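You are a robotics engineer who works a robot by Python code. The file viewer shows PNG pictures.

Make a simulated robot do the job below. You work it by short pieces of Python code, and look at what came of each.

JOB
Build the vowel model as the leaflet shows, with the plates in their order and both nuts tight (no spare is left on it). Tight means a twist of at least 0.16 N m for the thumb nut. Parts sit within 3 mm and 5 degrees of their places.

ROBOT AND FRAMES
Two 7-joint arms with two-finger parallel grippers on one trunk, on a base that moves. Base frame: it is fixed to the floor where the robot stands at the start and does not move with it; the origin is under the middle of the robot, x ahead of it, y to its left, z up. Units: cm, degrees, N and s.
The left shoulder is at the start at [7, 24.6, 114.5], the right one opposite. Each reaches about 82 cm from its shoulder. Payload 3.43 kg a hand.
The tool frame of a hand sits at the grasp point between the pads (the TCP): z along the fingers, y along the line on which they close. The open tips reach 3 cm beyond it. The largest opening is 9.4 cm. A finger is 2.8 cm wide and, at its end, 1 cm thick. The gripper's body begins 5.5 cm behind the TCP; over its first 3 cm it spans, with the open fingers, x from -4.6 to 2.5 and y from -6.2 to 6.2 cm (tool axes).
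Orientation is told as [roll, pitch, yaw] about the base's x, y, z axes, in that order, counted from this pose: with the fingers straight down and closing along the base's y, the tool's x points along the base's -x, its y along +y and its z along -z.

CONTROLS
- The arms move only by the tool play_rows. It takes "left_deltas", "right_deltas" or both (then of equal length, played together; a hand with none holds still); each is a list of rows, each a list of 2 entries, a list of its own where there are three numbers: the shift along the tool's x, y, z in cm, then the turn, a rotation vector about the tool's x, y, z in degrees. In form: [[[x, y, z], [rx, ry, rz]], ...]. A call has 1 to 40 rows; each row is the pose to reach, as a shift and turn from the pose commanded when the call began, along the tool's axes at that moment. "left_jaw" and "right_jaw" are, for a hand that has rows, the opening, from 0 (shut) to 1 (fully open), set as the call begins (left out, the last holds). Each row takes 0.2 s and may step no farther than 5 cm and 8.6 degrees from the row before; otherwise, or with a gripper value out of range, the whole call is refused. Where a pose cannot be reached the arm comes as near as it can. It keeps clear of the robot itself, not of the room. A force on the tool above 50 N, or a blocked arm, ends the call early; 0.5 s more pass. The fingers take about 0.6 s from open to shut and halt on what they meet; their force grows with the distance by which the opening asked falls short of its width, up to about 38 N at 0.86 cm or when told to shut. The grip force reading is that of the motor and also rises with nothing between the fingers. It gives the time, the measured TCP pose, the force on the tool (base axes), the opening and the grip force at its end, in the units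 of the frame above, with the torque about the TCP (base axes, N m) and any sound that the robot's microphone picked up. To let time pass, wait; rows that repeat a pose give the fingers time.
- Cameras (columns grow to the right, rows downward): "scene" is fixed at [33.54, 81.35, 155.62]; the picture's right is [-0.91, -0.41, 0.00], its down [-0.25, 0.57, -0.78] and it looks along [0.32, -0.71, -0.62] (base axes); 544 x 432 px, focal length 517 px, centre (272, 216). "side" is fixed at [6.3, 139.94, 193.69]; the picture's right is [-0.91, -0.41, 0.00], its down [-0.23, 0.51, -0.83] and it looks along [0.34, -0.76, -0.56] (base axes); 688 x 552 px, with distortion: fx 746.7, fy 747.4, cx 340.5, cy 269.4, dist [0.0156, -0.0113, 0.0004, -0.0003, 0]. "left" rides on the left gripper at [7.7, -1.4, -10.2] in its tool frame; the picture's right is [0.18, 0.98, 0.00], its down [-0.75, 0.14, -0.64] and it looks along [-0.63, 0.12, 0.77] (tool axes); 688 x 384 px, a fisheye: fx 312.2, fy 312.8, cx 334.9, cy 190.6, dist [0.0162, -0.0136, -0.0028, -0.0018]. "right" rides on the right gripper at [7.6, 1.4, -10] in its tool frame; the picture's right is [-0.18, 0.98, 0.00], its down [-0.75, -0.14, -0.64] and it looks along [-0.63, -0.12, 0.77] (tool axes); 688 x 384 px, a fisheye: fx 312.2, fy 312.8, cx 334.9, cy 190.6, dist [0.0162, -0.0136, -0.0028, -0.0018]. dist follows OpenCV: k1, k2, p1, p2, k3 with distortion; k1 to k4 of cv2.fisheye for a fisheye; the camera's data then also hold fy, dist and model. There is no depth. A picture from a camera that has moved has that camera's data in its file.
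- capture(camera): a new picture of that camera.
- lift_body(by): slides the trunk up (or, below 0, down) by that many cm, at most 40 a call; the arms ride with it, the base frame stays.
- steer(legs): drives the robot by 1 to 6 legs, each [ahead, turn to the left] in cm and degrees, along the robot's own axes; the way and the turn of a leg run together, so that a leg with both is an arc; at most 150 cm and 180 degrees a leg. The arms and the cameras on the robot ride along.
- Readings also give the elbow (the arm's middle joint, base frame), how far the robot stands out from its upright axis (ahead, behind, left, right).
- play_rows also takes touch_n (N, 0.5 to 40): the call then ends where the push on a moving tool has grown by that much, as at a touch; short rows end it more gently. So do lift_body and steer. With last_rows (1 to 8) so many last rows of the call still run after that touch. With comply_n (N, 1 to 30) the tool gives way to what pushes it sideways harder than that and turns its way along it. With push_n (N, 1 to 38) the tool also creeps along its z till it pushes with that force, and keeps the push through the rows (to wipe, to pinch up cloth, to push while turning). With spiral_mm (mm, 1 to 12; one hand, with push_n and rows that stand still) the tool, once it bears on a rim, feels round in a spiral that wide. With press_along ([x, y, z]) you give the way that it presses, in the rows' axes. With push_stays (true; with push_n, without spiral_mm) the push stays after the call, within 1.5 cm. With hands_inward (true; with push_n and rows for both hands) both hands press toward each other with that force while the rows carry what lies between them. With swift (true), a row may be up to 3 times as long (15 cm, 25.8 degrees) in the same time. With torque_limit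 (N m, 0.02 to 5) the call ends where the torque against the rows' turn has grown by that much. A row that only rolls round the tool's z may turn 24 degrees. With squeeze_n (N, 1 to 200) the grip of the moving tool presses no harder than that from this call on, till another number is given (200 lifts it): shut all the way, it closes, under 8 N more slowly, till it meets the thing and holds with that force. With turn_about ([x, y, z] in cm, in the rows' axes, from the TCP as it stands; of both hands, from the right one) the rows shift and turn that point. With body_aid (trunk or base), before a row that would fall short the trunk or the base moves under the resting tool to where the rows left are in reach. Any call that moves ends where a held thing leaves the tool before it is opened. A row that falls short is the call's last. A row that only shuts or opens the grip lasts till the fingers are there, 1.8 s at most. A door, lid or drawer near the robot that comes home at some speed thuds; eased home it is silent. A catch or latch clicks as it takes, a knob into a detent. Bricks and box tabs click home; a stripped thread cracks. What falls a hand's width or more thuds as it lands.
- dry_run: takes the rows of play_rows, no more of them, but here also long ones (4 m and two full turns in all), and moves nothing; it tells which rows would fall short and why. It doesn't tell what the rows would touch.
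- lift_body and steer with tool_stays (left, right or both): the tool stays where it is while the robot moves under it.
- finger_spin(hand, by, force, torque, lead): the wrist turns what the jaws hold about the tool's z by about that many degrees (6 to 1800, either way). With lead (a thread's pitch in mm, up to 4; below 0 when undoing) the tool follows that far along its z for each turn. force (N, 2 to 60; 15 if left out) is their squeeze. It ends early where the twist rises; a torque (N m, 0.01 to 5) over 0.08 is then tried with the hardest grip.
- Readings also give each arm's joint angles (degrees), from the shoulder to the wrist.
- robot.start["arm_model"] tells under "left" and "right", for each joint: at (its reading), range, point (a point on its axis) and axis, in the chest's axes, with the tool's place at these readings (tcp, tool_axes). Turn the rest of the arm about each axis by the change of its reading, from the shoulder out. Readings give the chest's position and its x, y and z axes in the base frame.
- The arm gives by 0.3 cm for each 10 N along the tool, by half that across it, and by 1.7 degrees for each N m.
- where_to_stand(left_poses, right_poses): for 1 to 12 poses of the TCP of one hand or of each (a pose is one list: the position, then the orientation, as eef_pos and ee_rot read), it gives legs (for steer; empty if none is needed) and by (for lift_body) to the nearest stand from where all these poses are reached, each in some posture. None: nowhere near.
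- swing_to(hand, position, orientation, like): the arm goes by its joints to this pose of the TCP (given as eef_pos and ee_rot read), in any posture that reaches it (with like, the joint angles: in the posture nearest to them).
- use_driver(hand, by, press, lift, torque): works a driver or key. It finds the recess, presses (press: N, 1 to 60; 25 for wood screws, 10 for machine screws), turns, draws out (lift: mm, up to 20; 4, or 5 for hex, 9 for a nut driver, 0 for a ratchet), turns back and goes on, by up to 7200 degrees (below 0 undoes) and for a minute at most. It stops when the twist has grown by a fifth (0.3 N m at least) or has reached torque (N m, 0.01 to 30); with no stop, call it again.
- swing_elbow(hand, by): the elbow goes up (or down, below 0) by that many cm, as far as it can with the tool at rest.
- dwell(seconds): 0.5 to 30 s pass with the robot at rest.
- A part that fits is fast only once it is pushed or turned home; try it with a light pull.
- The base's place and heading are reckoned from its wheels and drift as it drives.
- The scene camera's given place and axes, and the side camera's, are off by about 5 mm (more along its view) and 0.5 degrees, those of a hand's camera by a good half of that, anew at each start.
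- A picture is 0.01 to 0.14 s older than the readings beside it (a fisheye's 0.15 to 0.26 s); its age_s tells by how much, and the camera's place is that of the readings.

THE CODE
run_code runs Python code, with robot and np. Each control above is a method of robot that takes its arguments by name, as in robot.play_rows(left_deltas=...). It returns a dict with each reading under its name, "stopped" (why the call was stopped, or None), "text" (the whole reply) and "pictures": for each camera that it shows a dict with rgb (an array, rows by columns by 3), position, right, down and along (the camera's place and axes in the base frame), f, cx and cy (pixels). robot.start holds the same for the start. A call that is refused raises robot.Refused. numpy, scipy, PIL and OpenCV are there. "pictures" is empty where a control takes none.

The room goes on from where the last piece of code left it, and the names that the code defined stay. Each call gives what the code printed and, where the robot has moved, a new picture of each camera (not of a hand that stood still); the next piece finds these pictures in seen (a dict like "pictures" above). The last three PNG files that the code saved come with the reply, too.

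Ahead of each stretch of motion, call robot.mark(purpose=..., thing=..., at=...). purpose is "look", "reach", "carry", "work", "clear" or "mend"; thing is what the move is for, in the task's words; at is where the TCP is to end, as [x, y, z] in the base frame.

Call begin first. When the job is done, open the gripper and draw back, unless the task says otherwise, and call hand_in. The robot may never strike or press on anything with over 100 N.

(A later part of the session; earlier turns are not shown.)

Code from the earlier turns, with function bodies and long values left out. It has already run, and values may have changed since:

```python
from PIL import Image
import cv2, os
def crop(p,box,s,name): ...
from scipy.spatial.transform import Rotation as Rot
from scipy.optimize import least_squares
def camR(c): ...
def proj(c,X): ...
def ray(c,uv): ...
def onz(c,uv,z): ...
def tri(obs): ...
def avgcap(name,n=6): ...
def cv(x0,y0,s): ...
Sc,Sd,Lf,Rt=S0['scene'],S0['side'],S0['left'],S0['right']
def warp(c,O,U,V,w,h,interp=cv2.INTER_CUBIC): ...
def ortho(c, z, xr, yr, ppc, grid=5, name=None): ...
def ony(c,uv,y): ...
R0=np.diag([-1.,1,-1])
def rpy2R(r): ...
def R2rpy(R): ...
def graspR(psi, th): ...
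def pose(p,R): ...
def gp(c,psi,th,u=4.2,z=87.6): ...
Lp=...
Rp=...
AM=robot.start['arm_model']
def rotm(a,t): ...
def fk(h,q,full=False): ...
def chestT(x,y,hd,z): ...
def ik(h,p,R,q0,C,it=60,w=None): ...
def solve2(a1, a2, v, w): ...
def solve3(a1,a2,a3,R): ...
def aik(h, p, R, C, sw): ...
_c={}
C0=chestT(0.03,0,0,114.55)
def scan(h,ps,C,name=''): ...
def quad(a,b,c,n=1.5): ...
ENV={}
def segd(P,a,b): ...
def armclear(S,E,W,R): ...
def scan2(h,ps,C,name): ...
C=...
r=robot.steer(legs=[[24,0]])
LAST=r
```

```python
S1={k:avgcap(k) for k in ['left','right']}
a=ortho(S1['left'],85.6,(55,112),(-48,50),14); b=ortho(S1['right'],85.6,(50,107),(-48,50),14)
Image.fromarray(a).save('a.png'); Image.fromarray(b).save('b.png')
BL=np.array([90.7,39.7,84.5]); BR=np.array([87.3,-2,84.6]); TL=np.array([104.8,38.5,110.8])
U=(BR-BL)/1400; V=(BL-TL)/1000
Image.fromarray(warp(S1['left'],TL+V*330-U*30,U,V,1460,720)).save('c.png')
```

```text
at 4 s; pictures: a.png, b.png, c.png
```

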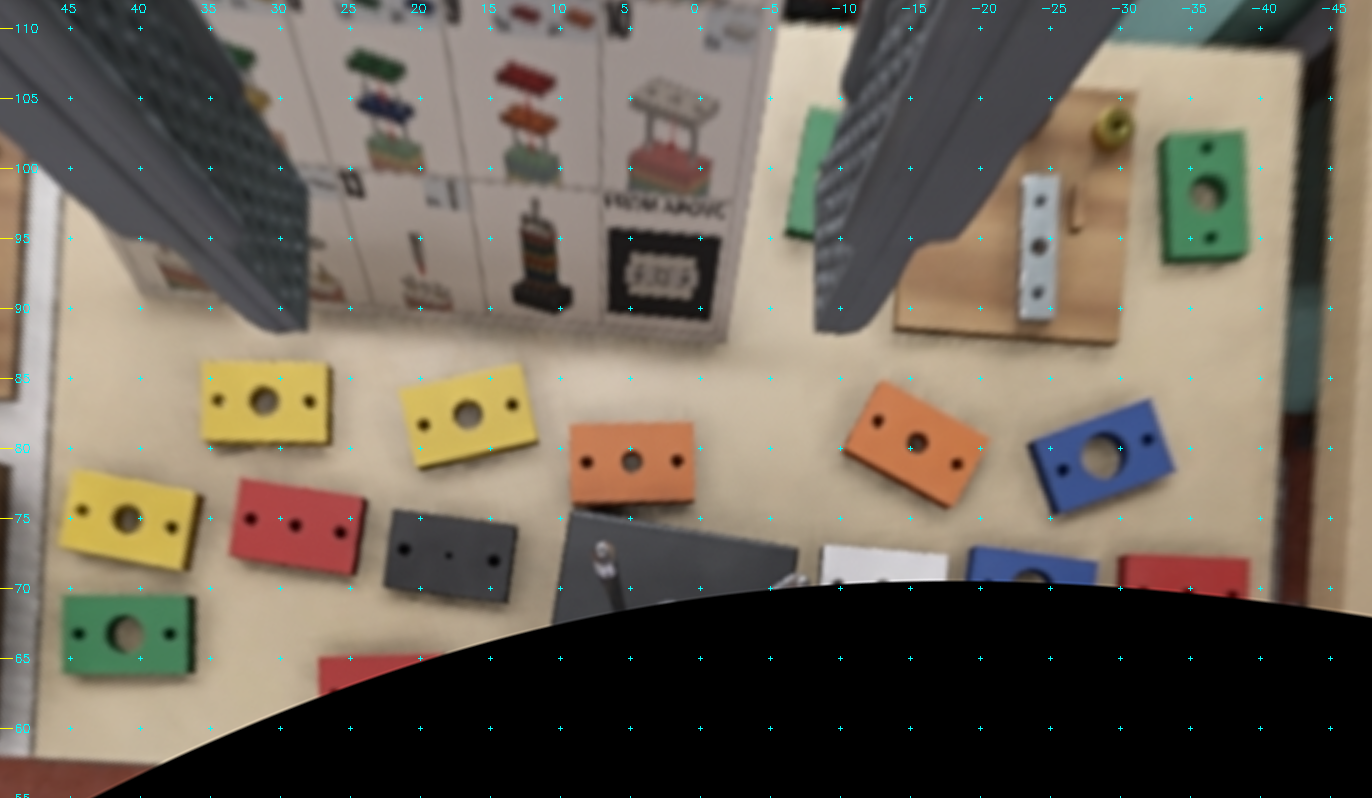

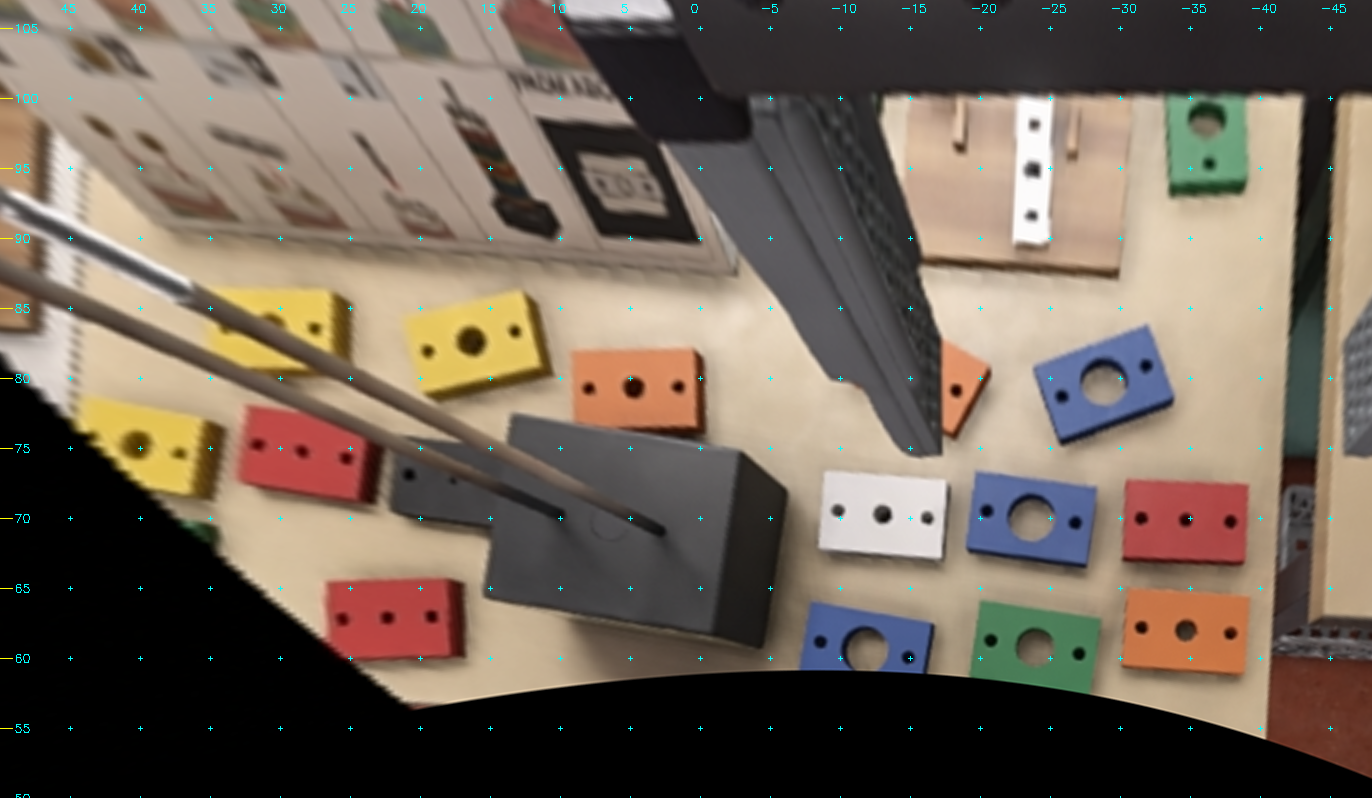

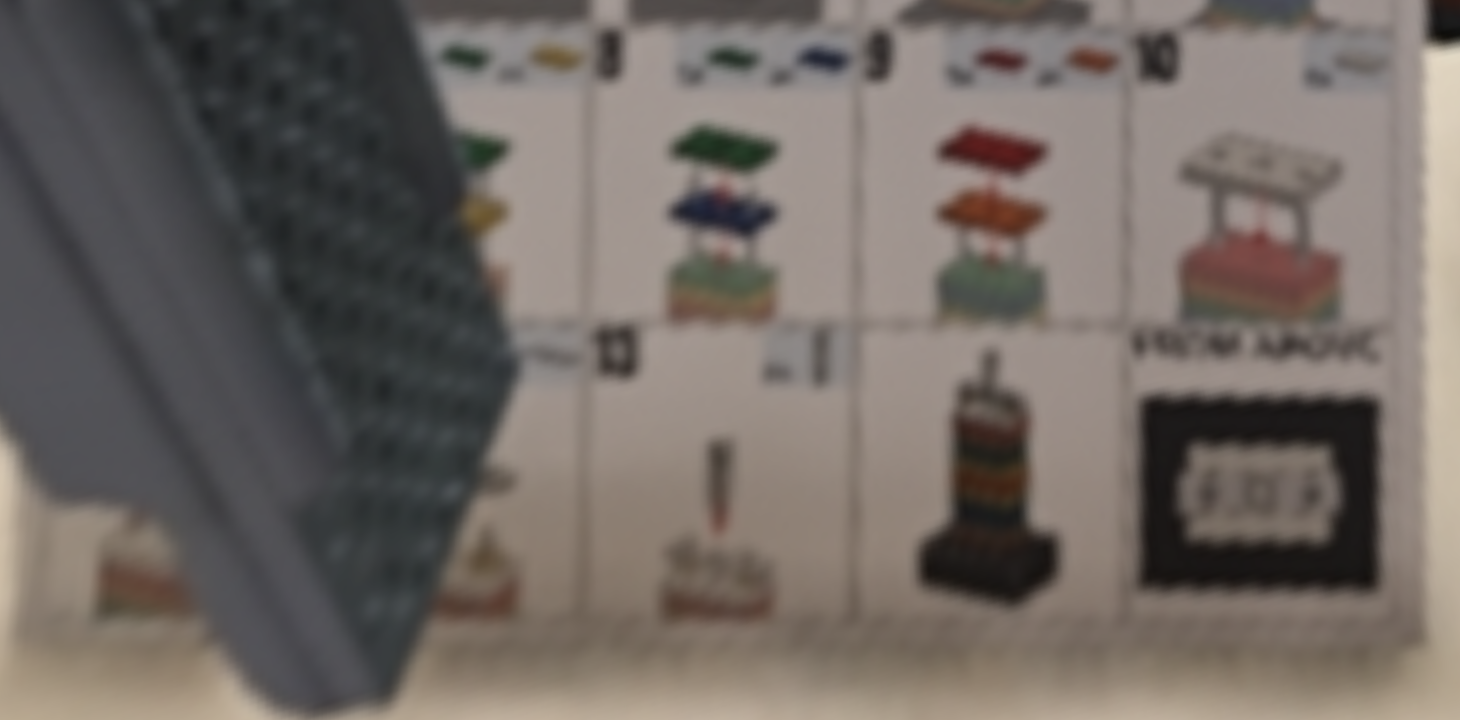

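```python
from scipy.interpolate import PchipInterpolator
def cur(h): return np.array(LAST[h+'_eef_pos'],float),rpy2R(LAST[h+'_ee_rot'])
def curq(h): return np.array(LAST[h+'_joint angles'],float)
def curC(): 
    A=np.array(LAST['chest axes']).T; u,s,vt=np.linalg.svd(A); return np.array(LAST['chest position']),u@vt
def ov(psi): return np.array([np.cos(np.radians(psi)),np.sin(np.radians(psi)),0])
ST={'left':[0.,0.],'right':[0.,0.]}   # nominal psi, theta of each hand
def path(h,wps,v=3.6,w=7.5,n=None,Rend=None):
    # wps: [x,y,z,psi,theta]; smooth path from the present pose
    p0,Rc=cur(h); K=np.array([[*p0,*ST[h]]]+[list(a) for a in wps],float)
    dK=np.diff(K,axis=0); L=np.maximum(np.linalg.norm(dK[:,:3],axis=1)/v,np.hypot(dK[:,3],dK[:,4])/w)+1e-3
    s=np.r_[0,np.cumsum(L)]; f=PchipInterpolator(s,K,axis=0)
    ss=np.linspace(0,s[-1],400); D=f(ss); dD=np.diff(D,axis=0)
    a=np.r_[0,np.cumsum(np.maximum(np.linalg.norm(dD[:,:3],axis=1)/v,np.hypot(dD[:,3],dD[:,4])/w)+1e-9)]
    N=n or int(np.ceil(a[-1]+2)); N=max(N,2)
    t=np.arange(1,N+1)-0.5; vel=np.minimum(1,np.minimum(t,N-t)/2.0); u=np.cumsum(vel)/vel.sum()
    Q=f(np.interp(u*a[-1],a,ss))
    e0=Rot.from_matrix(Rc@graspR(*K[0,3:]).T).as_rotvec()
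    e1=np.zeros(3) if Rend is None else Rot.from_matrix(Rend@graspR(*K[-1,3:]).T).as_rotvec()
    return [(q[:3],Rot.from_rotvec(e0*(1-k)+e1*k).as_matrix()@graspR(q[3],q[4])) for q,k in zip(Q,u)],list(K[-1,3:])
def torows(h,poses):
    p0,Rc=cur(h); return [[(Rc.T@(p-p0)).round(4).tolist(),np.degrees(Rot.from_matrix(Rc.T@R).as_rotvec()).round(4).tolist()] for p,R in poses]
def boxd(Pl,lo,hi): return np.linalg.norm(np.maximum(0,np.maximum(np.array(lo)-Pl,Pl-np.array(hi))),axis=1).min()
def handclear(h,p,R,w,skip=()):
    out={}; sg=-1 if h=='left' else 1
    for k,Pp in ENV.items():
        if k in skip: continue
        Pl=(Pp-p)@R
        out[k]=min(boxd(Pl,[-1.4,w/2,-5.5],[1.4,w/2+1.6,3]),boxd(Pl,[-1.4,-w/2-1.6,-5.5],[1.4,-w/2,3]),boxd(Pl,[-2.5,-6.2,-10.5],[2.5,6.2,-5.5]),boxd(Pl,[-4.6,-2.8,-11.5],[-2.5,2.8,-5.5]),np.linalg.norm(Pl-[9.1,1.4*sg,-10.5],axis=1).min()-1.9,segd(Pl,np.array([3,0,-13.5]),np.array([8,1.4*sg,-11.3]))-0.8)
    return out
def check(h,poses,w=7,q=None,skip=()):
    C=curC(); q=curq(h) if q is None else q; best={}; bh={}; me=0
    for i,(p,R) in enumerate(poses):
        q,e=ik(h,p,R,q,C); me=max(me,e); _,_,pts,_=fk(h,q,True); pw=pts@C[1].T+C[0]
        for k,d in armclear(pw[1],pw[3],pw[5],R).items(): best[k]=min(best.get(k,99),d)
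        for k,d in handclear(h,p,R,w,skip).items(): bh[k]=min(bh.get(k,99),round(d,1))
    print(h,len(poses),'rows; ikerr %.3f'%me,'q',q.round().astype(int),'E',pw[3].round(),'arm',{k:float(d) for k,d in best.items() if d<10},'hand',{k:float(d) for k,d in bh.items() if d<8})
    return q
def show(r):
    print('t',r['time_s'],'stopped:',r['stopped'],'| chest',r['chest position'],[ (k,r[k]) for k in r if 'sound' in k.lower()])
    for h in ('left','right'):
        print(' ',h,r[h+'_eef_pos'],r[h+'_ee_rot'],'F',r[h+'_force'],'T',r[h+'_torque'],'w',r[h+'_gripper_width'],r[h+'_finger_force'],'q',np.round(r[h+'_joint angles']).astype(int).tolist(),'E',np.round(r[h+'_elbow']).tolist())
    ex=[l for l in r['text'].split('\n') if l and not l.startswith(('time_s','left_','right_','trunk travel','robot x','stands out','chest '))]
    if ex: print('  ',ex)
def play(L=None,Rr=None,quiet=False,**kw):
    global LAST
    d={}; N=max(len(a[0]) for a in (L,Rr) if a)
    for h,a in (('left',L),('right',Rr)):
        if a: rows=torows(h,a[0]); d[h+'_deltas']=rows+[rows[-1]]*(N-len(rows))
    r=robot.play_rows(**d,**kw); LAST=r
    for h,a in (('left',L),('right',Rr)):
        if a: ST[h]=list(a[1])
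    if not quiet: show(r)
    return r
def dry(L=None,Rr=None):
    d={}; N=max(len(a[0]) for a in (L,Rr) if a)
    for h,a in (('left',L),('right',Rr)):
        if a: rows=torows(h,a[0]); d[h+'_deltas']=rows+[rows[-1]]*(N-len(rows))
    t=robot.dry_run(**d)['text']; print('dry:',t); return t.startswith('every row')
PL={'K':(72.35,17.95,83),'O2':(80.4,-15.5,61.5),'O1':(79.05,4.85,90),'Y1':(82.4,16.6,103),'Y2':(83.4,31.1,89.5),'R1':(62.5,22.6,91),'R2':(74.5,28.9,81),'G1':(66.7,41.1,90),
'B1':(60.6,-11.8,80),'G2':(60.8,-23.9,81.5),'O3':(62,-34.7,86.5),'W':(70.3,-13.1,85.5),'B2':(70.1,-23.6,82.5),'R3':(69.9,-34.7,88),'B3':(79.6,-28.8,109.5),'G3':(98.3,-36.2,2),'G4':(99,-9.7,-10)}
def hov(n,psi,th,u=4.3,z=94):
    c=np.array([*PL[n][:2],0])+ov(psi)*u; return [c[0],c[1],z,psi,th]
pL=path('left',[[72.5,17,116,45,25],hov('K',83,50)]); check('left',pL[0])
pR=path('right',[[71,-25,108,-60,25],hov('O2',-118.5,50)]); check('right',pR[0])
dry(pL,pR)
```

```text
left 16 rows; ikerr 0.000 q [117  52  30  95   8 -62  85] E [ 49.  47. 126.] arm {'stand': 2.6} hand {'rods': 7.9}
right 20 rows; ikerr 0.000 q [116  55  35 105  -8 -21 103] E [ 48. -47. 125.] arm {} hand {}
dry: every row is in reach
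at 4 s; pictures: scene, side
```

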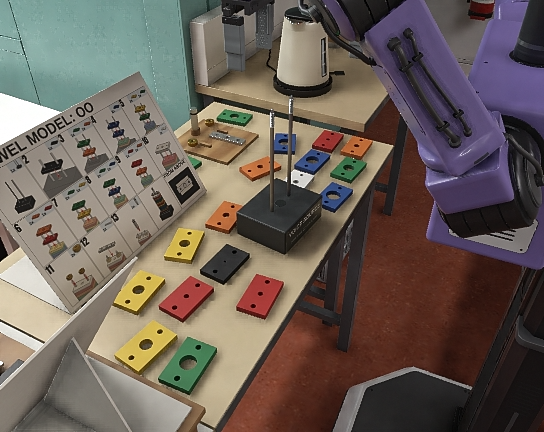

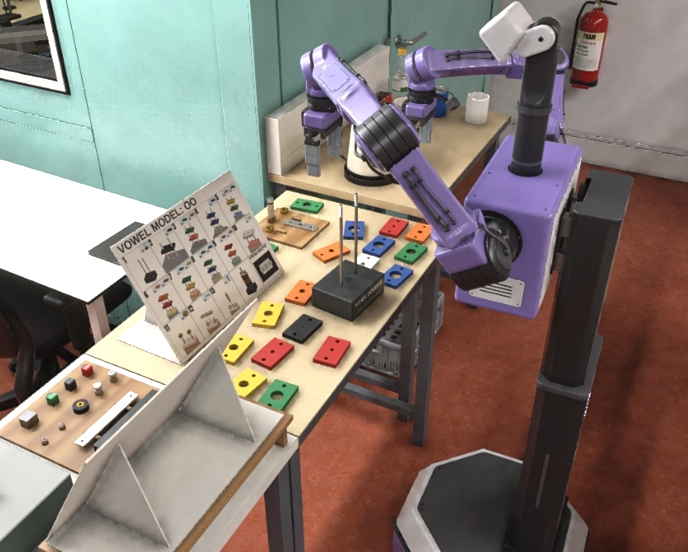

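```python
C=curC()
for z,th,u in ((101,42,2.5),(94,50,4.3),(87.6,50,4.3)):
    w=hov('K',83,th,u=u,z=z); scan2('left',pose(w[:3],graspR(83,th)),C,'K%d'%z)
pL=path('left',[[72.3,15.5,116,45,20],hov('K',83,42,u=2.5,z=100)],n=20); check('left',pL[0])
pR=path('right',[[71,-25,108,-60,25],hov('O2',-118.5,50,z=95)]); check('right',pR[0])
robot.mark(purpose='reach',thing='black plate',at=hov('K',83,42,u=2.5,z=100)[:3])
r=play(pL,pR,left_jaw=0.76,right_jaw=0.76)
```

```text
K101    d=44 | sw20 sta 11 J567 [ 42 -63  72] | sw40 sta 9 J567 [ 16 -59  89] | sw60 sta 6 J567 [ -8 -63 108] | sw80 sta 4 J567 [-26 -74 125] 
K94     d=47 | sw20 sta 7 J567 [ 49 -67  61] | sw40 sta 4 J567 [ 23 -62  75] | sw60 sta 2 J567 [ -1 -63  92] | sw80 sta 3 J567 [-21 -71 109] 
K87     d=49 | sw20 sta 7 J567 [ 49 -64  55] | sw40 sta 4 J567 [ 22 -59  69] | sw60 sta 4 J567 [ -3 -60  86] | sw80 sta 5 J567 [-23 -69 102] 
left 20 rows; ikerr 0.000 q [132  49  25 102   1 -60  99] E [ 48.  46. 131.] arm {'stand': 6.4} hand {'rods': 7.2}
right 20 rows; ikerr 0.000 q [118  55  34 105  -9 -21 105] E [ 48. -47. 126.] arm {} hand {}
t 8.2 stopped: None | chest [24.6, 0.06, 119.51] []
  left [72.73, 20.39, 99.93] [-0.1, 42.1, 82.8] F [-0.3, -0.3, 0.3] T [0.01, 0.01, 0.0] w 7.09 0.0 q [132, 49, 25, 102, 2, -60, 98] E [48.0, 46.0, 131.0]
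  right [78.48, -19.09, 94.74] [-0.1, 49.8, -118.6] F [-0.4, -0.3, -0.5] T [0.0, -0.01, 0.03] w 7.09 0.1 q [116, 56, 36, 106, -16, -21, 111] E [48.0, -48.0, 125.0]
   ["left joints allow a turn about the tool's z of: [300.0, -110.0]", "right joints allow a turn about the tool's z of: [120.0, -320.0]"]
at 8 s; pictures: scene, right, left, side
```

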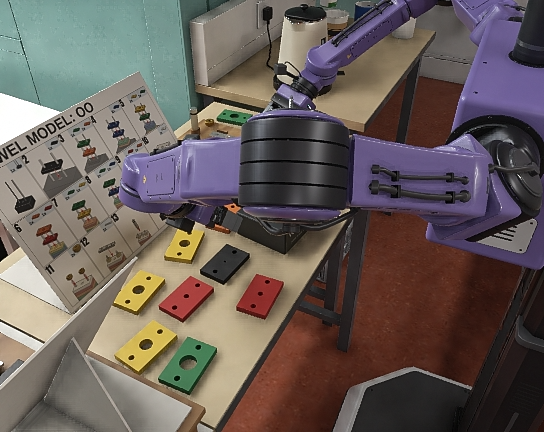

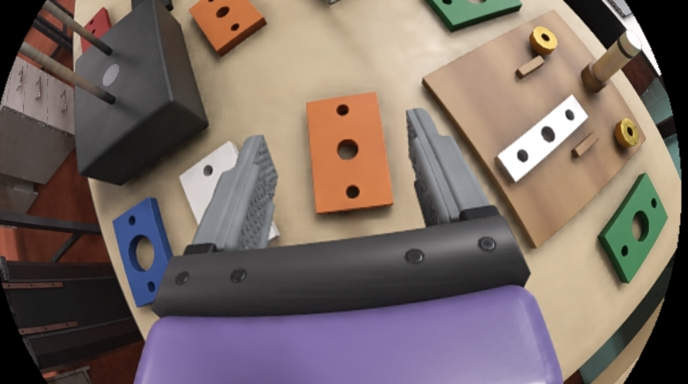

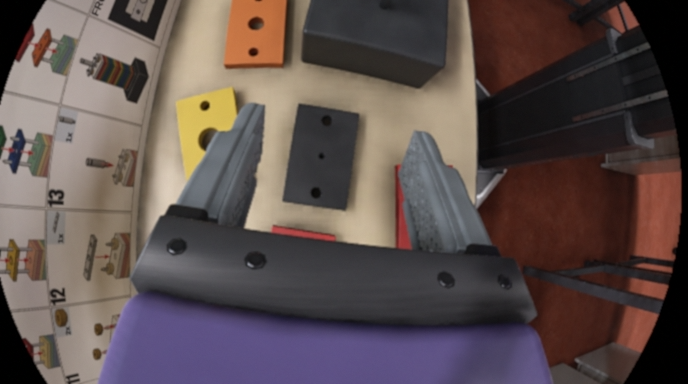

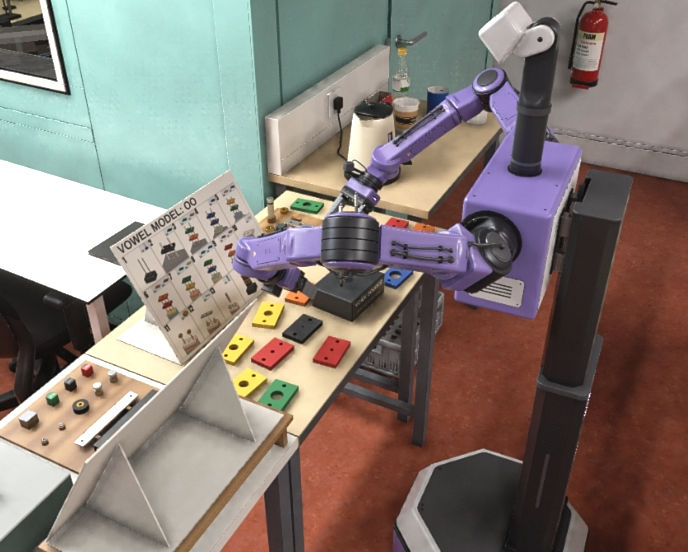

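```python
from scipy.ndimage import map_coordinates, gaussian_filter
CAL={'left':np.zeros(6),'right':np.zeros(6)}   # camera mount error in tool axes (cm, deg)
def snap(h,n=4):
    c=avgcap(h,n); p,R=cur(h); c['hand']=h; c['tp']=p; c['tR']=R; c['w']=LAST[h+'_gripper_width']; return c
def cal(c,k=None):
    if 'hand' not in c: return c
    k=CAL[c['hand']] if k is None else k; d=dict(c); R=c['tR']
    d['position']=c['position']+R@k[:3]; M=Rot.from_rotvec(R@np.radians(k[3:])).as_matrix()
    for a in ('right','down','along'): d[a]=M@c[a]
    return d
S1['left'].update(hand='left',tp=np.array([71.63,5.75,125.52]),tR=rpy2R([0,-.1,-.1]),w=9.4)
S1['right'].update(hand='right',tp=np.array([61.47,-28.94,116.68]),tR=rpy2R([.1,-.1,-.1]),w=9.4)
S2={h:snap(h) for h in ('left','right')}
def raybox(o,D,lo,hi,tmax):
    with np.errstate(divide='ignore',invalid='ignore'):
        a=(np.array(lo)-o)/D; b=(np.array(hi)-o)/D
    t0=np.minimum(a,b).max(1); t1=np.maximum(a,b).min(1); return (t0<t1)&(t1>0)&(t0<tmax)
def hidden(c,X,m=0.25):
    uv=proj(c,X); H,W=c['rgb'].shape[:2]; bad=(uv[:,0]<4)|(uv[:,0]>W-5)|(uv[:,1]<4)|(uv[:,1]>H-5)
    if 'hand' in c:
        bad|=np.hypot(uv[:,0]-c['cx'],uv[:,1]-c['cy'])>325
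        o=(c['position']-c['tp'])@c['tR']; D=(X-c['position'])@c['tR']; w=c['w']/2
        for lo,hi in (([-1.4-m,w-m,-5.5],[1.4+m,w+1.3+m,3+m]),([-1.4-m,-w-1.3-m,-5.5],[1.4+m,-w+m,3+m]),([-1.4-m,w,-5.5],[1.4+m,w+1.9+m,0]),([-1.4-m,-w-1.9-m,-5.5],[1.4+m,-w,0]),([-4.6,-6.3,-12],[2.5+m/2,6.3,-5.5+m/2])): bad|=raybox(o,D,lo,hi,1.0)
    return bad
DIM=dict(L=8.8,W=5.4,T=1.2,S=6.4,rh=0.42)
RC={'K':0.2,'R':0.42,'O':0.7,'Y':1.05,'G':1.35,'B':1.65,'W':0.62}
def pmodel(col,D=None,rc=None):
    # points (plate frame, top face z=0), outward normals, kind
    D=D or DIM; P_=[];N=[];K=[]; rc=rc or RC[col]
    for s in (1,-1):
        for t in np.linspace(-.44,.44,15):
            for k in (0,1): P_.append([t*D['L'],s*D['W']/2,-k*D['T']]); N.append([0,s,0]); K.append(k)
        for t in np.linspace(-.4,.4,10):
            for k in (0,1): P_.append([s*D['L']/2,t*D['W'],-k*D['T']]); N.append([s,0,0]); K.append(k)
    for cx,r,k,n in ((D['S']/2,D['rh'],2,12),(-D['S']/2,D['rh'],2,12),(0,rc,3,16)):
        for a in np.arange(n)*2*np.pi/n: P_.append([cx+r*np.cos(a),r*np.sin(a),0]); N.append([-np.cos(a),-np.sin(a),0]); K.append(k)
    return np.array(P_),np.array(N),np.array(K)
def pT(x):  # x,y,z,yaw[,rx,ry]
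    R=Rot.from_euler('z',x[3],degrees=True).as_matrix()
    if len(x)>4: R=R@Rot.from_rotvec(np.radians([x[4],x[5],0])).as_matrix()
    return np.array(x[:3]),R
def findedges(c,X,N,use,win,thr=5,extra=None):
    if '_g' not in c: c['_g']=gaussian_filter(np.sqrt(c['rgb'].astype(float)/255)*255,(0.6,0.6,0))
    cc=cal(c); uv=proj(cc,X); Tn=np.cross(N,extra if extra is not None else [0,0,1.]); t=proj(cc,X+0.02*Tn)-uv; n=np.c_[t[:,1],-t[:,0]]; n/=np.linalg.norm(n,axis=1,keepdims=True)+1e-12
    ok=use&~hidden(cc,X); s=np.arange(-win-1,win+1.01,0.25)
    Q=uv[:,None,:]+s[None,:,None]*n[:,None,:]
    pr=np.stack([map_coordinates(c['_g'][:,:,k],[Q[...,1],Q[...,0]],order=1,mode='nearest') for k in range(3)],-1)
    g=np.linalg.norm(pr[:,4:]-pr[:,:-4],axis=2); s2=s[2:-2]
    pk=np.zeros_like(g,bool); pk[:,1:-1]=(g[:,1:-1]>=g[:,2:])&(g[:,1:-1]>=g[:,:-2])
    sc_=np.where(pk,g*np.exp(-0.5*(s2/win)**2),0); j=sc_.argmax(1); i=np.arange(len(X)); ok&=(sc_[i,j]>thr)
    off=np.zeros(len(X))
    for a in np.where(ok)[0]:
        lo,hi=max(j[a]-5,0),min(j[a]+6,len(s2)); ww=np.maximum(g[a,lo:hi]-0.6*g[a,j[a]],0); off[a]=(ww*s2[lo:hi]).sum()/ww.sum()
    return ok,uv+off[:,None]*n,n
def pobs(c,col,x,win):
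    Pm,Nm,K=pmodel(col); p,R=pT(x); X=Pm@R.T+p; N=Nm@R.T; cc=cal(c)
    face=((cc['position']-X)*N).sum(1)>0
    use=np.where(K==0,~face,np.where(K==1,face,True))
    if col=='K': use&=K!=3
    # hole rims: only the side where the wall is in view or the hole is small
    return findedges(c,X,N,use,win,extra=R[:,2])
def pres(c,col,x,ob,k=None,D=None,rc=None):
    ok,q,n=ob; Pm=pmodel(col,D,rc)[0]; p,R=pT(x)
    return ((proj(cal(c,k),Pm[ok]@R.T+p)-q[ok])*n[ok]).sum(1)
def fitplate(c,col,x0,free,wins=(7,4,2.5,2),sig=None,verbose=True):
    x=np.array(x0,float); x0=x.copy(); free=list(free)
    for win in wins:
        ob=pobs(c,col,x,win)
        def f(v):
            y=x.copy(); y[free]=v; r=pres(c,col,y,ob)
            return r if sig is None else np.r_[r,(v-x0[free])/np.array(sig)]
        s=least_squares(f,x[free],loss='soft_l1',f_scale=0.4); x[free]=s.x
    r=pres(c,col,x,ob)
    if verbose: print('fit',col,x.round(2),'n',len(r),'rms %.2f'%np.sqrt(np.mean(r**2)))
    return x,ob
def overlay(c,items,name,box=None,s=4,pts=None):
    cc=cal(c); U=[]
    for col,x in items:
        Pm,_,K=pmodel(col); p,R=pT(x); U.append(proj(cc,Pm@R.T+p))
    if pts is not None: U.append(proj(cc,pts))
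    U=np.vstack(U); H,W=c['rgb'].shape[:2]
    box=box or (max(0,int(U[:,0].min())-30),max(0,int(U[:,1].min())-25),min(W,int(U[:,0].max())+30),min(H,int(U[:,1].max())+25))
    im=np.array(Image.fromarray(c['rgb']).crop(box).resize((int((box[2]-box[0])*s),int((box[3]-box[1])*s)),Image.BICUBIC))
    for u in U: cv2.circle(im,tuple(np.round(((u+0.5-box[:2])*s-0.5)*4).astype(int).tolist()),5,(0,255,255),-1,cv2.LINE_AA,2)
    if name: Image.fromarray(im).save(name)
    return im
xK,_=fitplate(S2['left'],'K',[72.35,17.95,85.6,83],[0,1,2,3]); xO,_=fitplate(S2['right'],'O',[80.4,-15.5,85.6,61.5],[0,1,2,3])
overlay(S2['left'],[('K',xK)],'a.png',s=6); overlay(S2['right'],[('O',xO)],'b.png',s=6)
crop(S2['right'],(480,0,688,250),5,'c.png')
```

```text
fit K [72.11 17.56 86.07 82.5 ] n 74 rms 0.71
fit O [ 80.45 -15.33  85.29  60.84] n 90 rms 0.93
at 8 s; pictures: a.png, b.png, c.png
```

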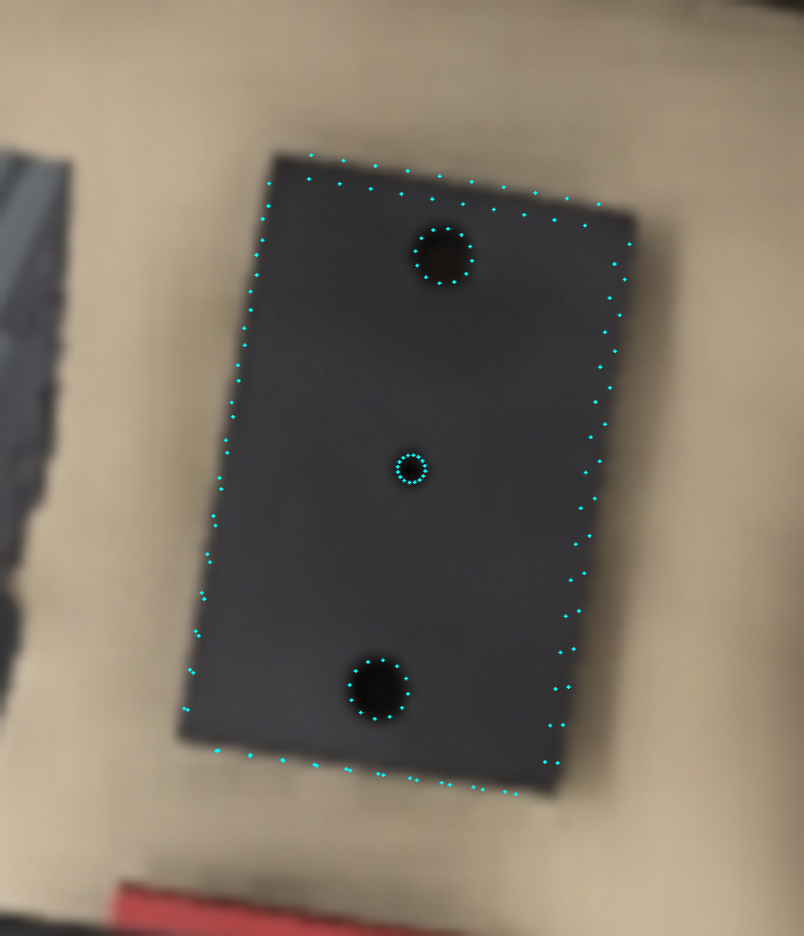

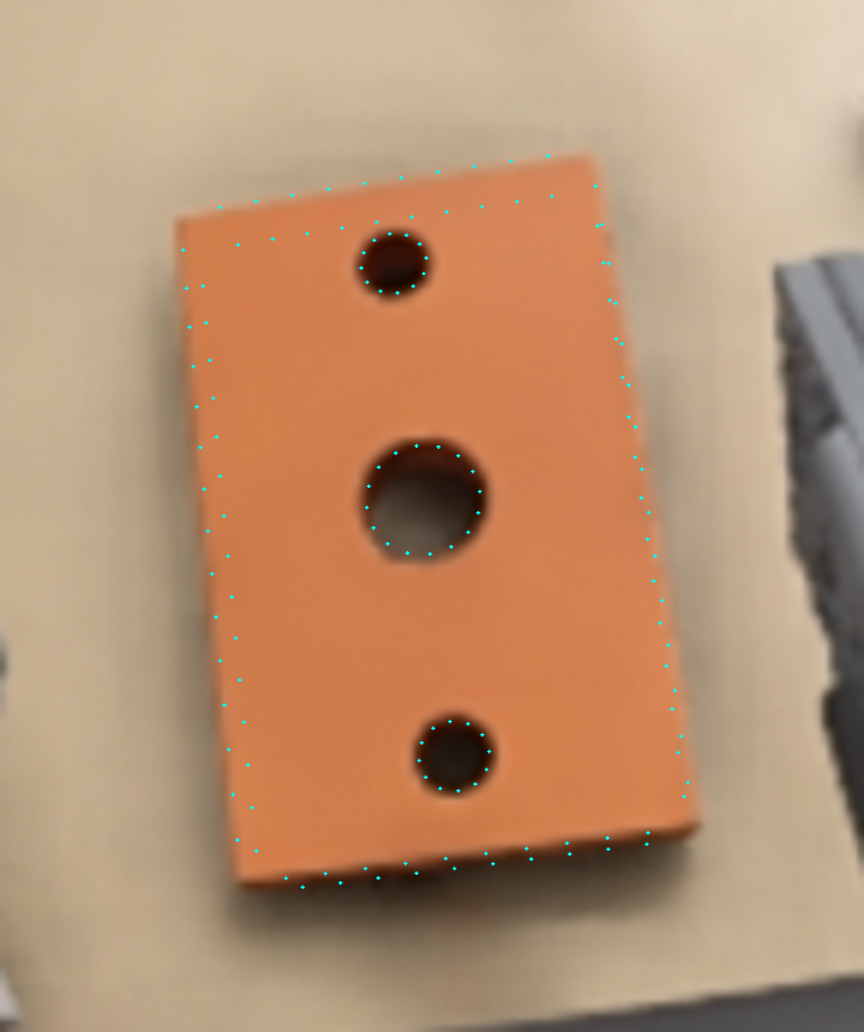

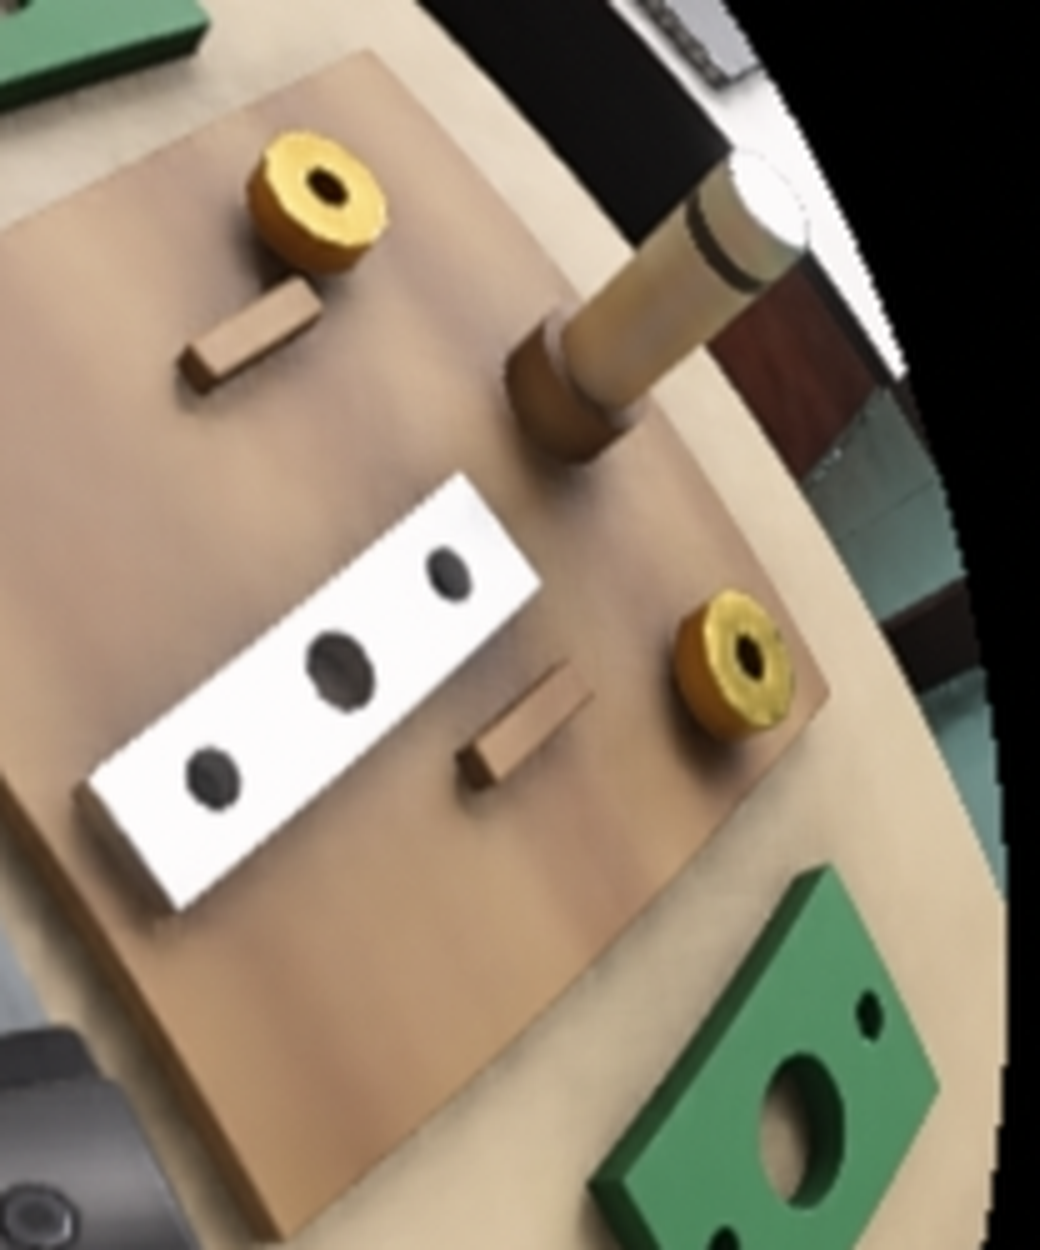

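```python
def G(c):
    c['_g']=gaussian_filter(c['rgb'].astype(float),(0.5,0.5,0))
for c in (S1['left'],S1['right'],S2['left'],S2['right'],Sc,Sd): G(c)
def hole(c,cen,R,r,wins=(4,2.5,1.5),n=24):
    a=np.arange(n)*2*np.pi/n; D=np.c_[np.cos(a),np.sin(a),0*a]@R.T; v=np.array([0,0,r]); cc=cal(c)
    for win in wins:
        X=cen+R[:,0]*v[0]+R[:,1]*v[1]+D*v[2]; ok,q,nn=findedges(c,X,-D,np.ones(n,bool),win,thr=3,extra=R[:,2])
        if ok.sum()<0.8*n: return None
        f=lambda v:np.r_[((proj(cc,(cen+R[:,0]*v[0]+R[:,1]*v[1]+D*v[2])[ok])-q[ok])*nn[ok]).sum(1),(v[2]-r)*5]
        s=least_squares(f,v,loss='soft_l1',f_scale=0.3); v=s.x
    X=cen+R[:,0]*v[0]+R[:,1]*v[1]
    return proj(cc,X)[0],v[2],np.sqrt(np.mean(s.fun[:-1]**2))
def blob(c,cen,R,r,search=0.7):
    # dark round spot near cen, in the plate's plane
    ppc=25; n=int((search+r+0.35)*ppc); im=warp(cal(c),cen-R[:,0]*n/ppc-R[:,1]*n/ppc,R[:,0]/ppc,R[:,1]/ppc,2*n+1,2*n+1).astype(np.float32).max(2)
    m=int((r+0.35)*ppc); yy,xx=np.mgrid[-m:m+1,-m:m+1]; d=np.hypot(xx,yy)/ppc; T=np.clip((d-r)/0.12+0.5,0,1).astype(np.float32)
    res=cv2.matchTemplate(im,T,cv2.TM_CCOEFF_NORMED); j,i=np.unravel_index(res.argmax(),res.shape)
    return cen+R[:,0]*(i+m-n)/ppc+R[:,1]*(j+m-n)/ppc,res.max()
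def holes(c,col,x,search=0.7):
    p,R=pT(x); out={}
    for s in (-1,1):
        X=p+R[:,0]*s*DIM['S']/2
        if hidden(cal(c),X+np.array([[.5,0,0],[-.5,0,0],[0,.5,0],[0,-.5,0]]),0.1).any(): continue
        X,sc_=blob(c,X,R,0.45,search)
        if sc_<0.7: continue
        o=hole(c,X,R,0.45,wins=(2,1.5))
        if o and o[2]<0.5: out[s]=o
    return out
DIM['rh']=0.45
views={'S1L':S1['left'],'S1R':S1['right'],'S2L':S2['left'],'S2R':S2['right'],'Sc':Sc}
OB=[]
for vn,c in views.items():
    for n,(x,y,a) in PL.items():
        if n=='G4': continue
        for s,o in holes(c,n[0],[x,y,85.6,a],0.9).items(): OB.append((vn,n,s,o[0],o[1]))
print(len(OB),{v:sum(o[0]==v for o in OB) for v in views})
names=[n for n in PL if n!='G4']
def shiftcam(c,k):
    d=dict(c); d['position']=c['position']+k[:3]; M=Rot.from_rotvec(np.radians(k[3:])).as_matrix()
    for a in ('right','down','along'): d[a]=M@c[a]
    return d
def bundle(OB,views,names):
    vn=list(views)
    def unpack(v): return v[:6],v[6:12],v[12],v[13],v[14:14+6*len(vn)].reshape(-1,6),v[14+6*len(vn):].reshape(-1,3)
    def f(v,raw=False):
        kl,kr,z,S,dv,pp=unpack(v); cs={}; r=[]; pri=[]
        for i,n in enumerate(vn):
            c=views[n]
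            if 'hand' in c: cs[n]=shiftcam(cal(c,kl if c['hand']=='left' else kr),dv[i]); pri.append(dv[i]/[.03,.03,.03,.04,.04,.04])
            else: cs[n]=shiftcam(c,dv[i]); pri.append(dv[i]/[.7,.7,.7,.5,.5,.5])
        for n in vn:
            o=[a for a in OB if a[0]==n]
            if not o: continue
            X=[[pp[names.index(a[1])][0]+a[2]*S/2*np.cos(np.radians(pp[names.index(a[1])][2])),pp[names.index(a[1])][1]+a[2]*S/2*np.sin(np.radians(pp[names.index(a[1])][2])),z] for a in o]
            r.append(proj(cs[n],X)-np.array([a[3] for a in o]))
        if raw: return r
        return np.r_[np.vstack(r).ravel()/0.25,kl/[.2,.2,.2,.25,.25,.25],kr/[.2,.2,.2,.25,.25,.25],np.ravel(pri),((pp-np.array([PL[n] for n in names]))/[2,2,10]).ravel()]
    v0=np.r_[CAL['left'],CAL['right'],85.6,6.4,np.zeros(6*len(vn)),np.ravel([PL[n] for n in names])]
    s=least_squares(f,v0,loss='soft_l1',f_scale=2); sd=np.sqrt(np.diag(np.linalg.inv(s.jac.T@s.jac)))
    print('sd',sd[:14].round(2)); print('rms',[round(float(np.sqrt((a**2).mean())),2) for a in f(s.x,True)])
    return unpack(s.x)
kl,kr,z,S,dv,pp=bundle(OB,views,names)
print(kl.round(2),kr.round(2),z,S); print(dv.round(2)); print({n:p.round(2).tolist() for n,p in zip(names,pp)})
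print([(o[0],o[1],round(o[4],2)) for o in OB if o[0] in('S2L','S2R')])
```

```text
76 {'S1L': 18, 'S1R': 21, 'S2L': 4, 'S2R': 6, 'Sc': 27}
sd [0.11 0.09 0.14 0.09 0.14 0.11 0.1  0.07 0.11 0.08 0.13 0.1  0.09 0.01]
rms [0.11, 0.15, 0.07, 0.13, 0.14]
[-0.03 -0.   -0.15  0.24  0.1   0.04] [ 0.39  0.01 -0.88  0.24  0.22 -0.06] 86.07718719003901 6.417886573282271
[[-0.01  0.01 -0.   -0.    0.01  0.  ]
 [ 0.   -0.   -0.02  0.03  0.03 -0.11]
 [ 0.01  0.01 -0.    0.01 -0.01 -0.  ]
 [-0.   -0.02  0.03 -0.03 -0.01  0.14]
 [ 0.68 -0.75 -0.09  0.11  0.17 -0.1 ]]
{'K': [72.25, 17.63, 82.6], 'O2': [80.24, -15.59, 61.25], 'O1': [78.91, 4.69, 91.36], 'Y1': [82.19, 16.3, 102.88], 'Y2': [83.15, 30.71, 89.15], 'R1': [62.38, 22.47, 91.66], 'R2': [74.32, 28.49, 81.31], 'G1': [66.66, 40.57, 89.7], 'B1': [60.14, -11.74, 79.91], 'G2': [60.31, -24.01, 81.31], 'O3': [61.51, -34.89, 86.11], 'W': [69.86, -13.08, 85.47], 'B2': [69.66, -23.75, 82.47], 'R3': [69.46, -34.89, 87.67], 'B3': [79.4, -29.0, 109.75], 'G3': [97.98, -36.39, 2.36]}
[('S2L', 'K', np.float64(0.46)), ('S2L', 'K', np.float64(0.44)), ('S2L', 'O1', np.float64(0.44)), ('S2L', 'Y1', np.float64(0.45)), ('S2R', 'O2', np.float64(0.47)), ('S2R', 'O2', np.float64(0.45)), ('S2R', 'O1', np.float64(0.43)), ('S2R', 'B1', np.float64(0.44)), ('S2R', 'G3', np.float64(0.45)), ('S2R', 'G3', np.float64(0.44))]
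at 8 s; pictures: none, as the robot has not moved
```

```python
CAL['left']=kl.copy(); CAL['right']=kr.copy(); ZP=z; DIM['S']=S
PL.update({n:tuple(p) for n,p in zip(names,pp)}); RC['O']=0.75
def fitdim(items):
    obs=[]
    for c,n in items:
        x=np.array([*PL[n][:2],ZP,PL[n][2]]); x,ob=fitplate(c,n[0],x,[0,1,3],wins=(2,1.5),verbose=False); obs.append((c,n,x,ob))
    def f(v):
        D=dict(DIM,L=v[0],W=v[1],T=v[2]); return np.concatenate([pres(c,n[0],np.r_[x[:2]+v[3+2*i:5+2*i],x[2:]],ob,D=D) for i,(c,n,x,ob) in enumerate(obs)])
    s=least_squares(f,np.r_[8.8,5.4,1.2,np.zeros(2*len(obs))],loss='soft_l1',f_scale=0.3); return s.x[:3].round(3)
print(fitdim([(S2['right'],n) for n in ('O2','G3','O1','B1')]),fitdim([(S1['right'],n) for n in ('B3','R3','B2','O3','O1','Y1')]),fitdim([(Sc,n) for n in ('R1','R2','G1','K','O3')]))
def toolview(c,y,name,ppc=60):
    cc=cal(c); O=c['tp']+c['tR']@np.array([3,y,4.5]); im=warp(cc,O,-c['tR'][:,0]/ppc,-c['tR'][:,2]/ppc,6*ppc,8*ppc).copy()
    for t in (-1.4,0,1.4): cv2.line(im,(int((3-t)*ppc),0),(int((3-t)*ppc),8*ppc),(0,255,255),1)
    for t in (3,0): cv2.line(im,(0,int((4.5-t)*ppc)),(6*ppc,int((4.5-t)*ppc)),(0,255,255),1)
    return im
Image.fromarray(np.hstack([toolview(S1[h],s*4.7,None) for h in ('left','right') for s in (1,-1)])).save('a.png')
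overlay(S2['right'],[(n[0],[*PL[n][:2],ZP,PL[n][2]]) for n in ('O2','G3','O1','B1')],'b.png',s=2.4)
```

```text
[8.718 5.519 1.181] [8.834 5.526 1.148] [8.783 5.437 1.19 ]
at 8 s; pictures: a.png, b.png
```

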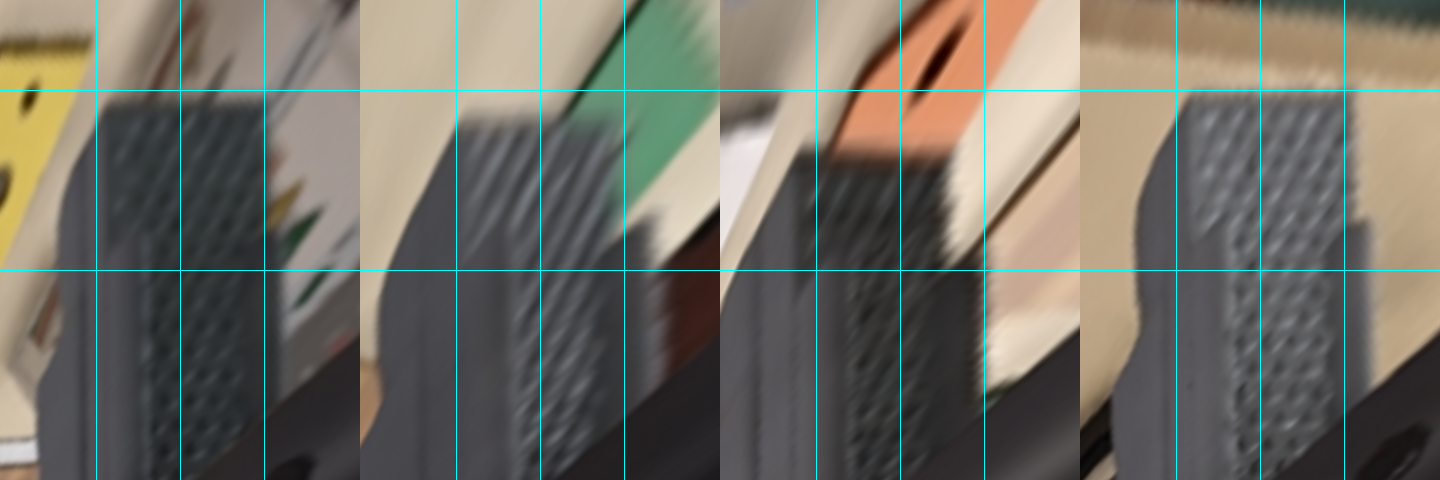

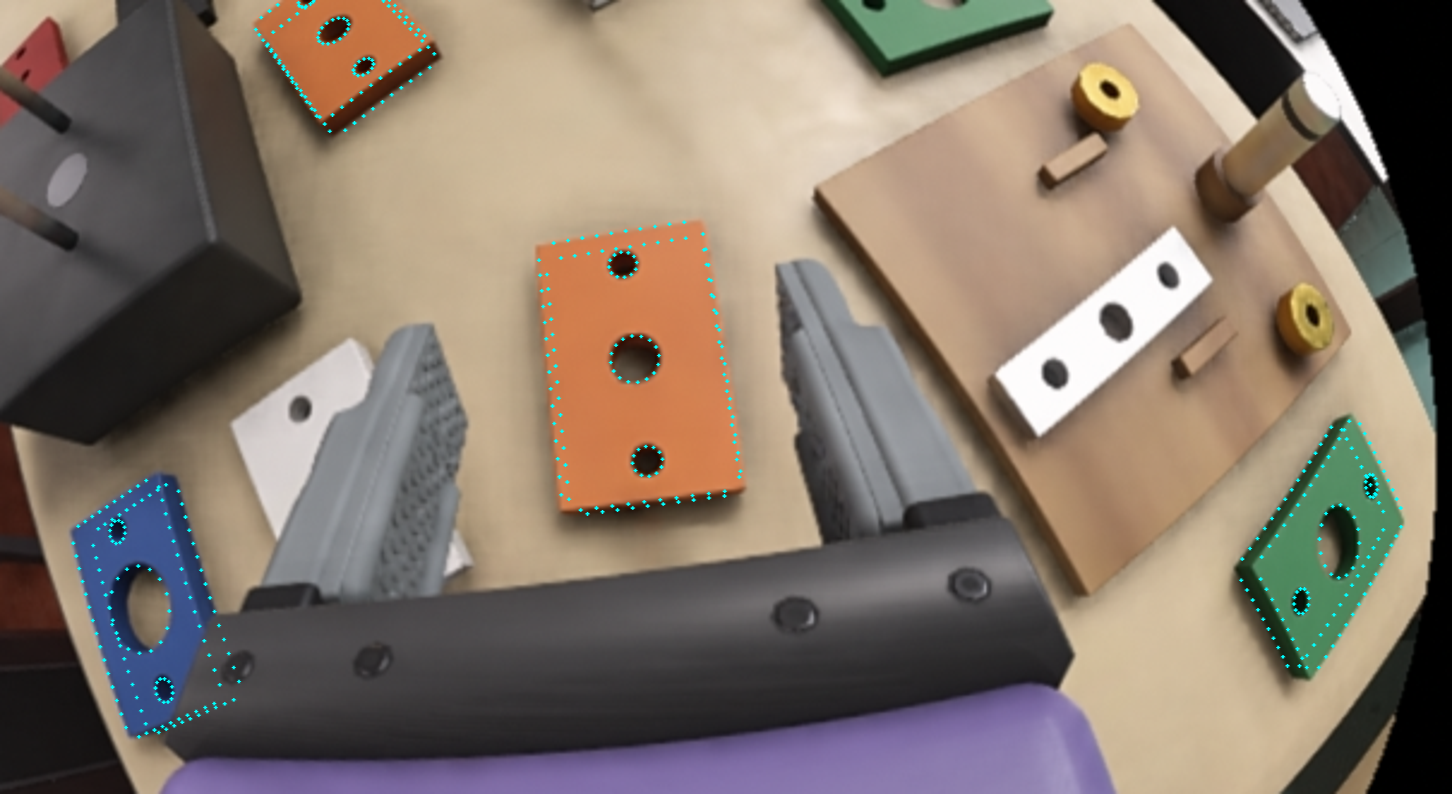

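```python
DIM.update(L=8.8,W=5.5,T=1.2); ZT=ZP-1.2
def line(h,dp,n,R=None,hold=0):
    p0,Rc=cur(h); rv=np.zeros(3) if R is None else Rot.from_matrix(R@Rc.T).as_rotvec()
    ps=[(p0+np.array(dp,float)*k/n,Rot.from_rotvec(rv*k/n).as_matrix()@Rc) for k in range(1,n+1)]
    return ps+[ps[-1]]*hold,ST[h]
g=hov('K',82.6,50,z=88.7)
pL=path('left',[hov('K',82.6,45,u=3.6,z=93),g],v=2.5); check('left',pL[0])
robot.mark(purpose='reach',thing='black plate',at=g[:2]+[87.9])
r=play(pL)
if not r['stopped']:
    p,_=cur('left'); r=play(line('left',np.array(g[:2]+[87.75])-p,4,R=graspR(82.6,50),hold=2),touch_n=3)
```

```text
left 7 rows; ikerr 0.000 q [107  51  34  90   8 -59  80] E [ 51.  46. 123.] arm {'stand': 3.1} hand {}
t 10.2 stopped: None | chest [24.4, 0.02, 119.22] []
  left [72.88, 22.0, 88.96] [0.1, 49.9, 82.8] F [0.7, -0.2, 0.3] T [-0.01, 0.01, -0.01] w 7.09 0.1 q [108, 51, 33, 90, 8, -59, 80] E [51.0, 46.0, 123.0]
  right [78.51, -19.09, 94.79] [0.0, 49.8, -118.5] F [1.1, -0.1, 0.3] T [-0.02, 0.0, -0.02] w 7.09 0.1 q [117, 56, 36, 106, -16, -22, 111] E [48.0, -48.0, 125.0]
   ["left joints allow a turn about the tool's z of: [280.0, -120.0]"]
t 11.7 stopped: stopped in row 5 (left hand): the force on the tool changed by as much as was asked; the commanded pose now lies on the row's line, as far along as the tool got | chest [24.37, 0.02, 119.22] []
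  left [72.79, 21.91, 88.09] [0.0, 49.9, 82.8] F [0.0, -0.1, -0.4] T [0.04, -0.03, 0.0] w 7.09 0.1 q [106, 50, 34, 90, 8, -59, 79] E [51.0, 46.0, 122.0]
  right [78.48, -19.09, 94.77] [0.0, 49.8, -118.6] F [0.8, -0.7, 0.4] T [0.02, 0.01, 0.03] w 7.09 0.1 q [117, 56, 36, 106, -16, -22, 111] E [48.0, -48.0, 125.0]
   ["left joints allow a turn about the tool's z of: [280.0, -120.0]", "stopped in row 5 (left hand): the force on the tool changed by as much as was asked; the commanded pose now lies on the row's line, as far along as the tool got"]
at 12 s; pictures: scene, left, side
```

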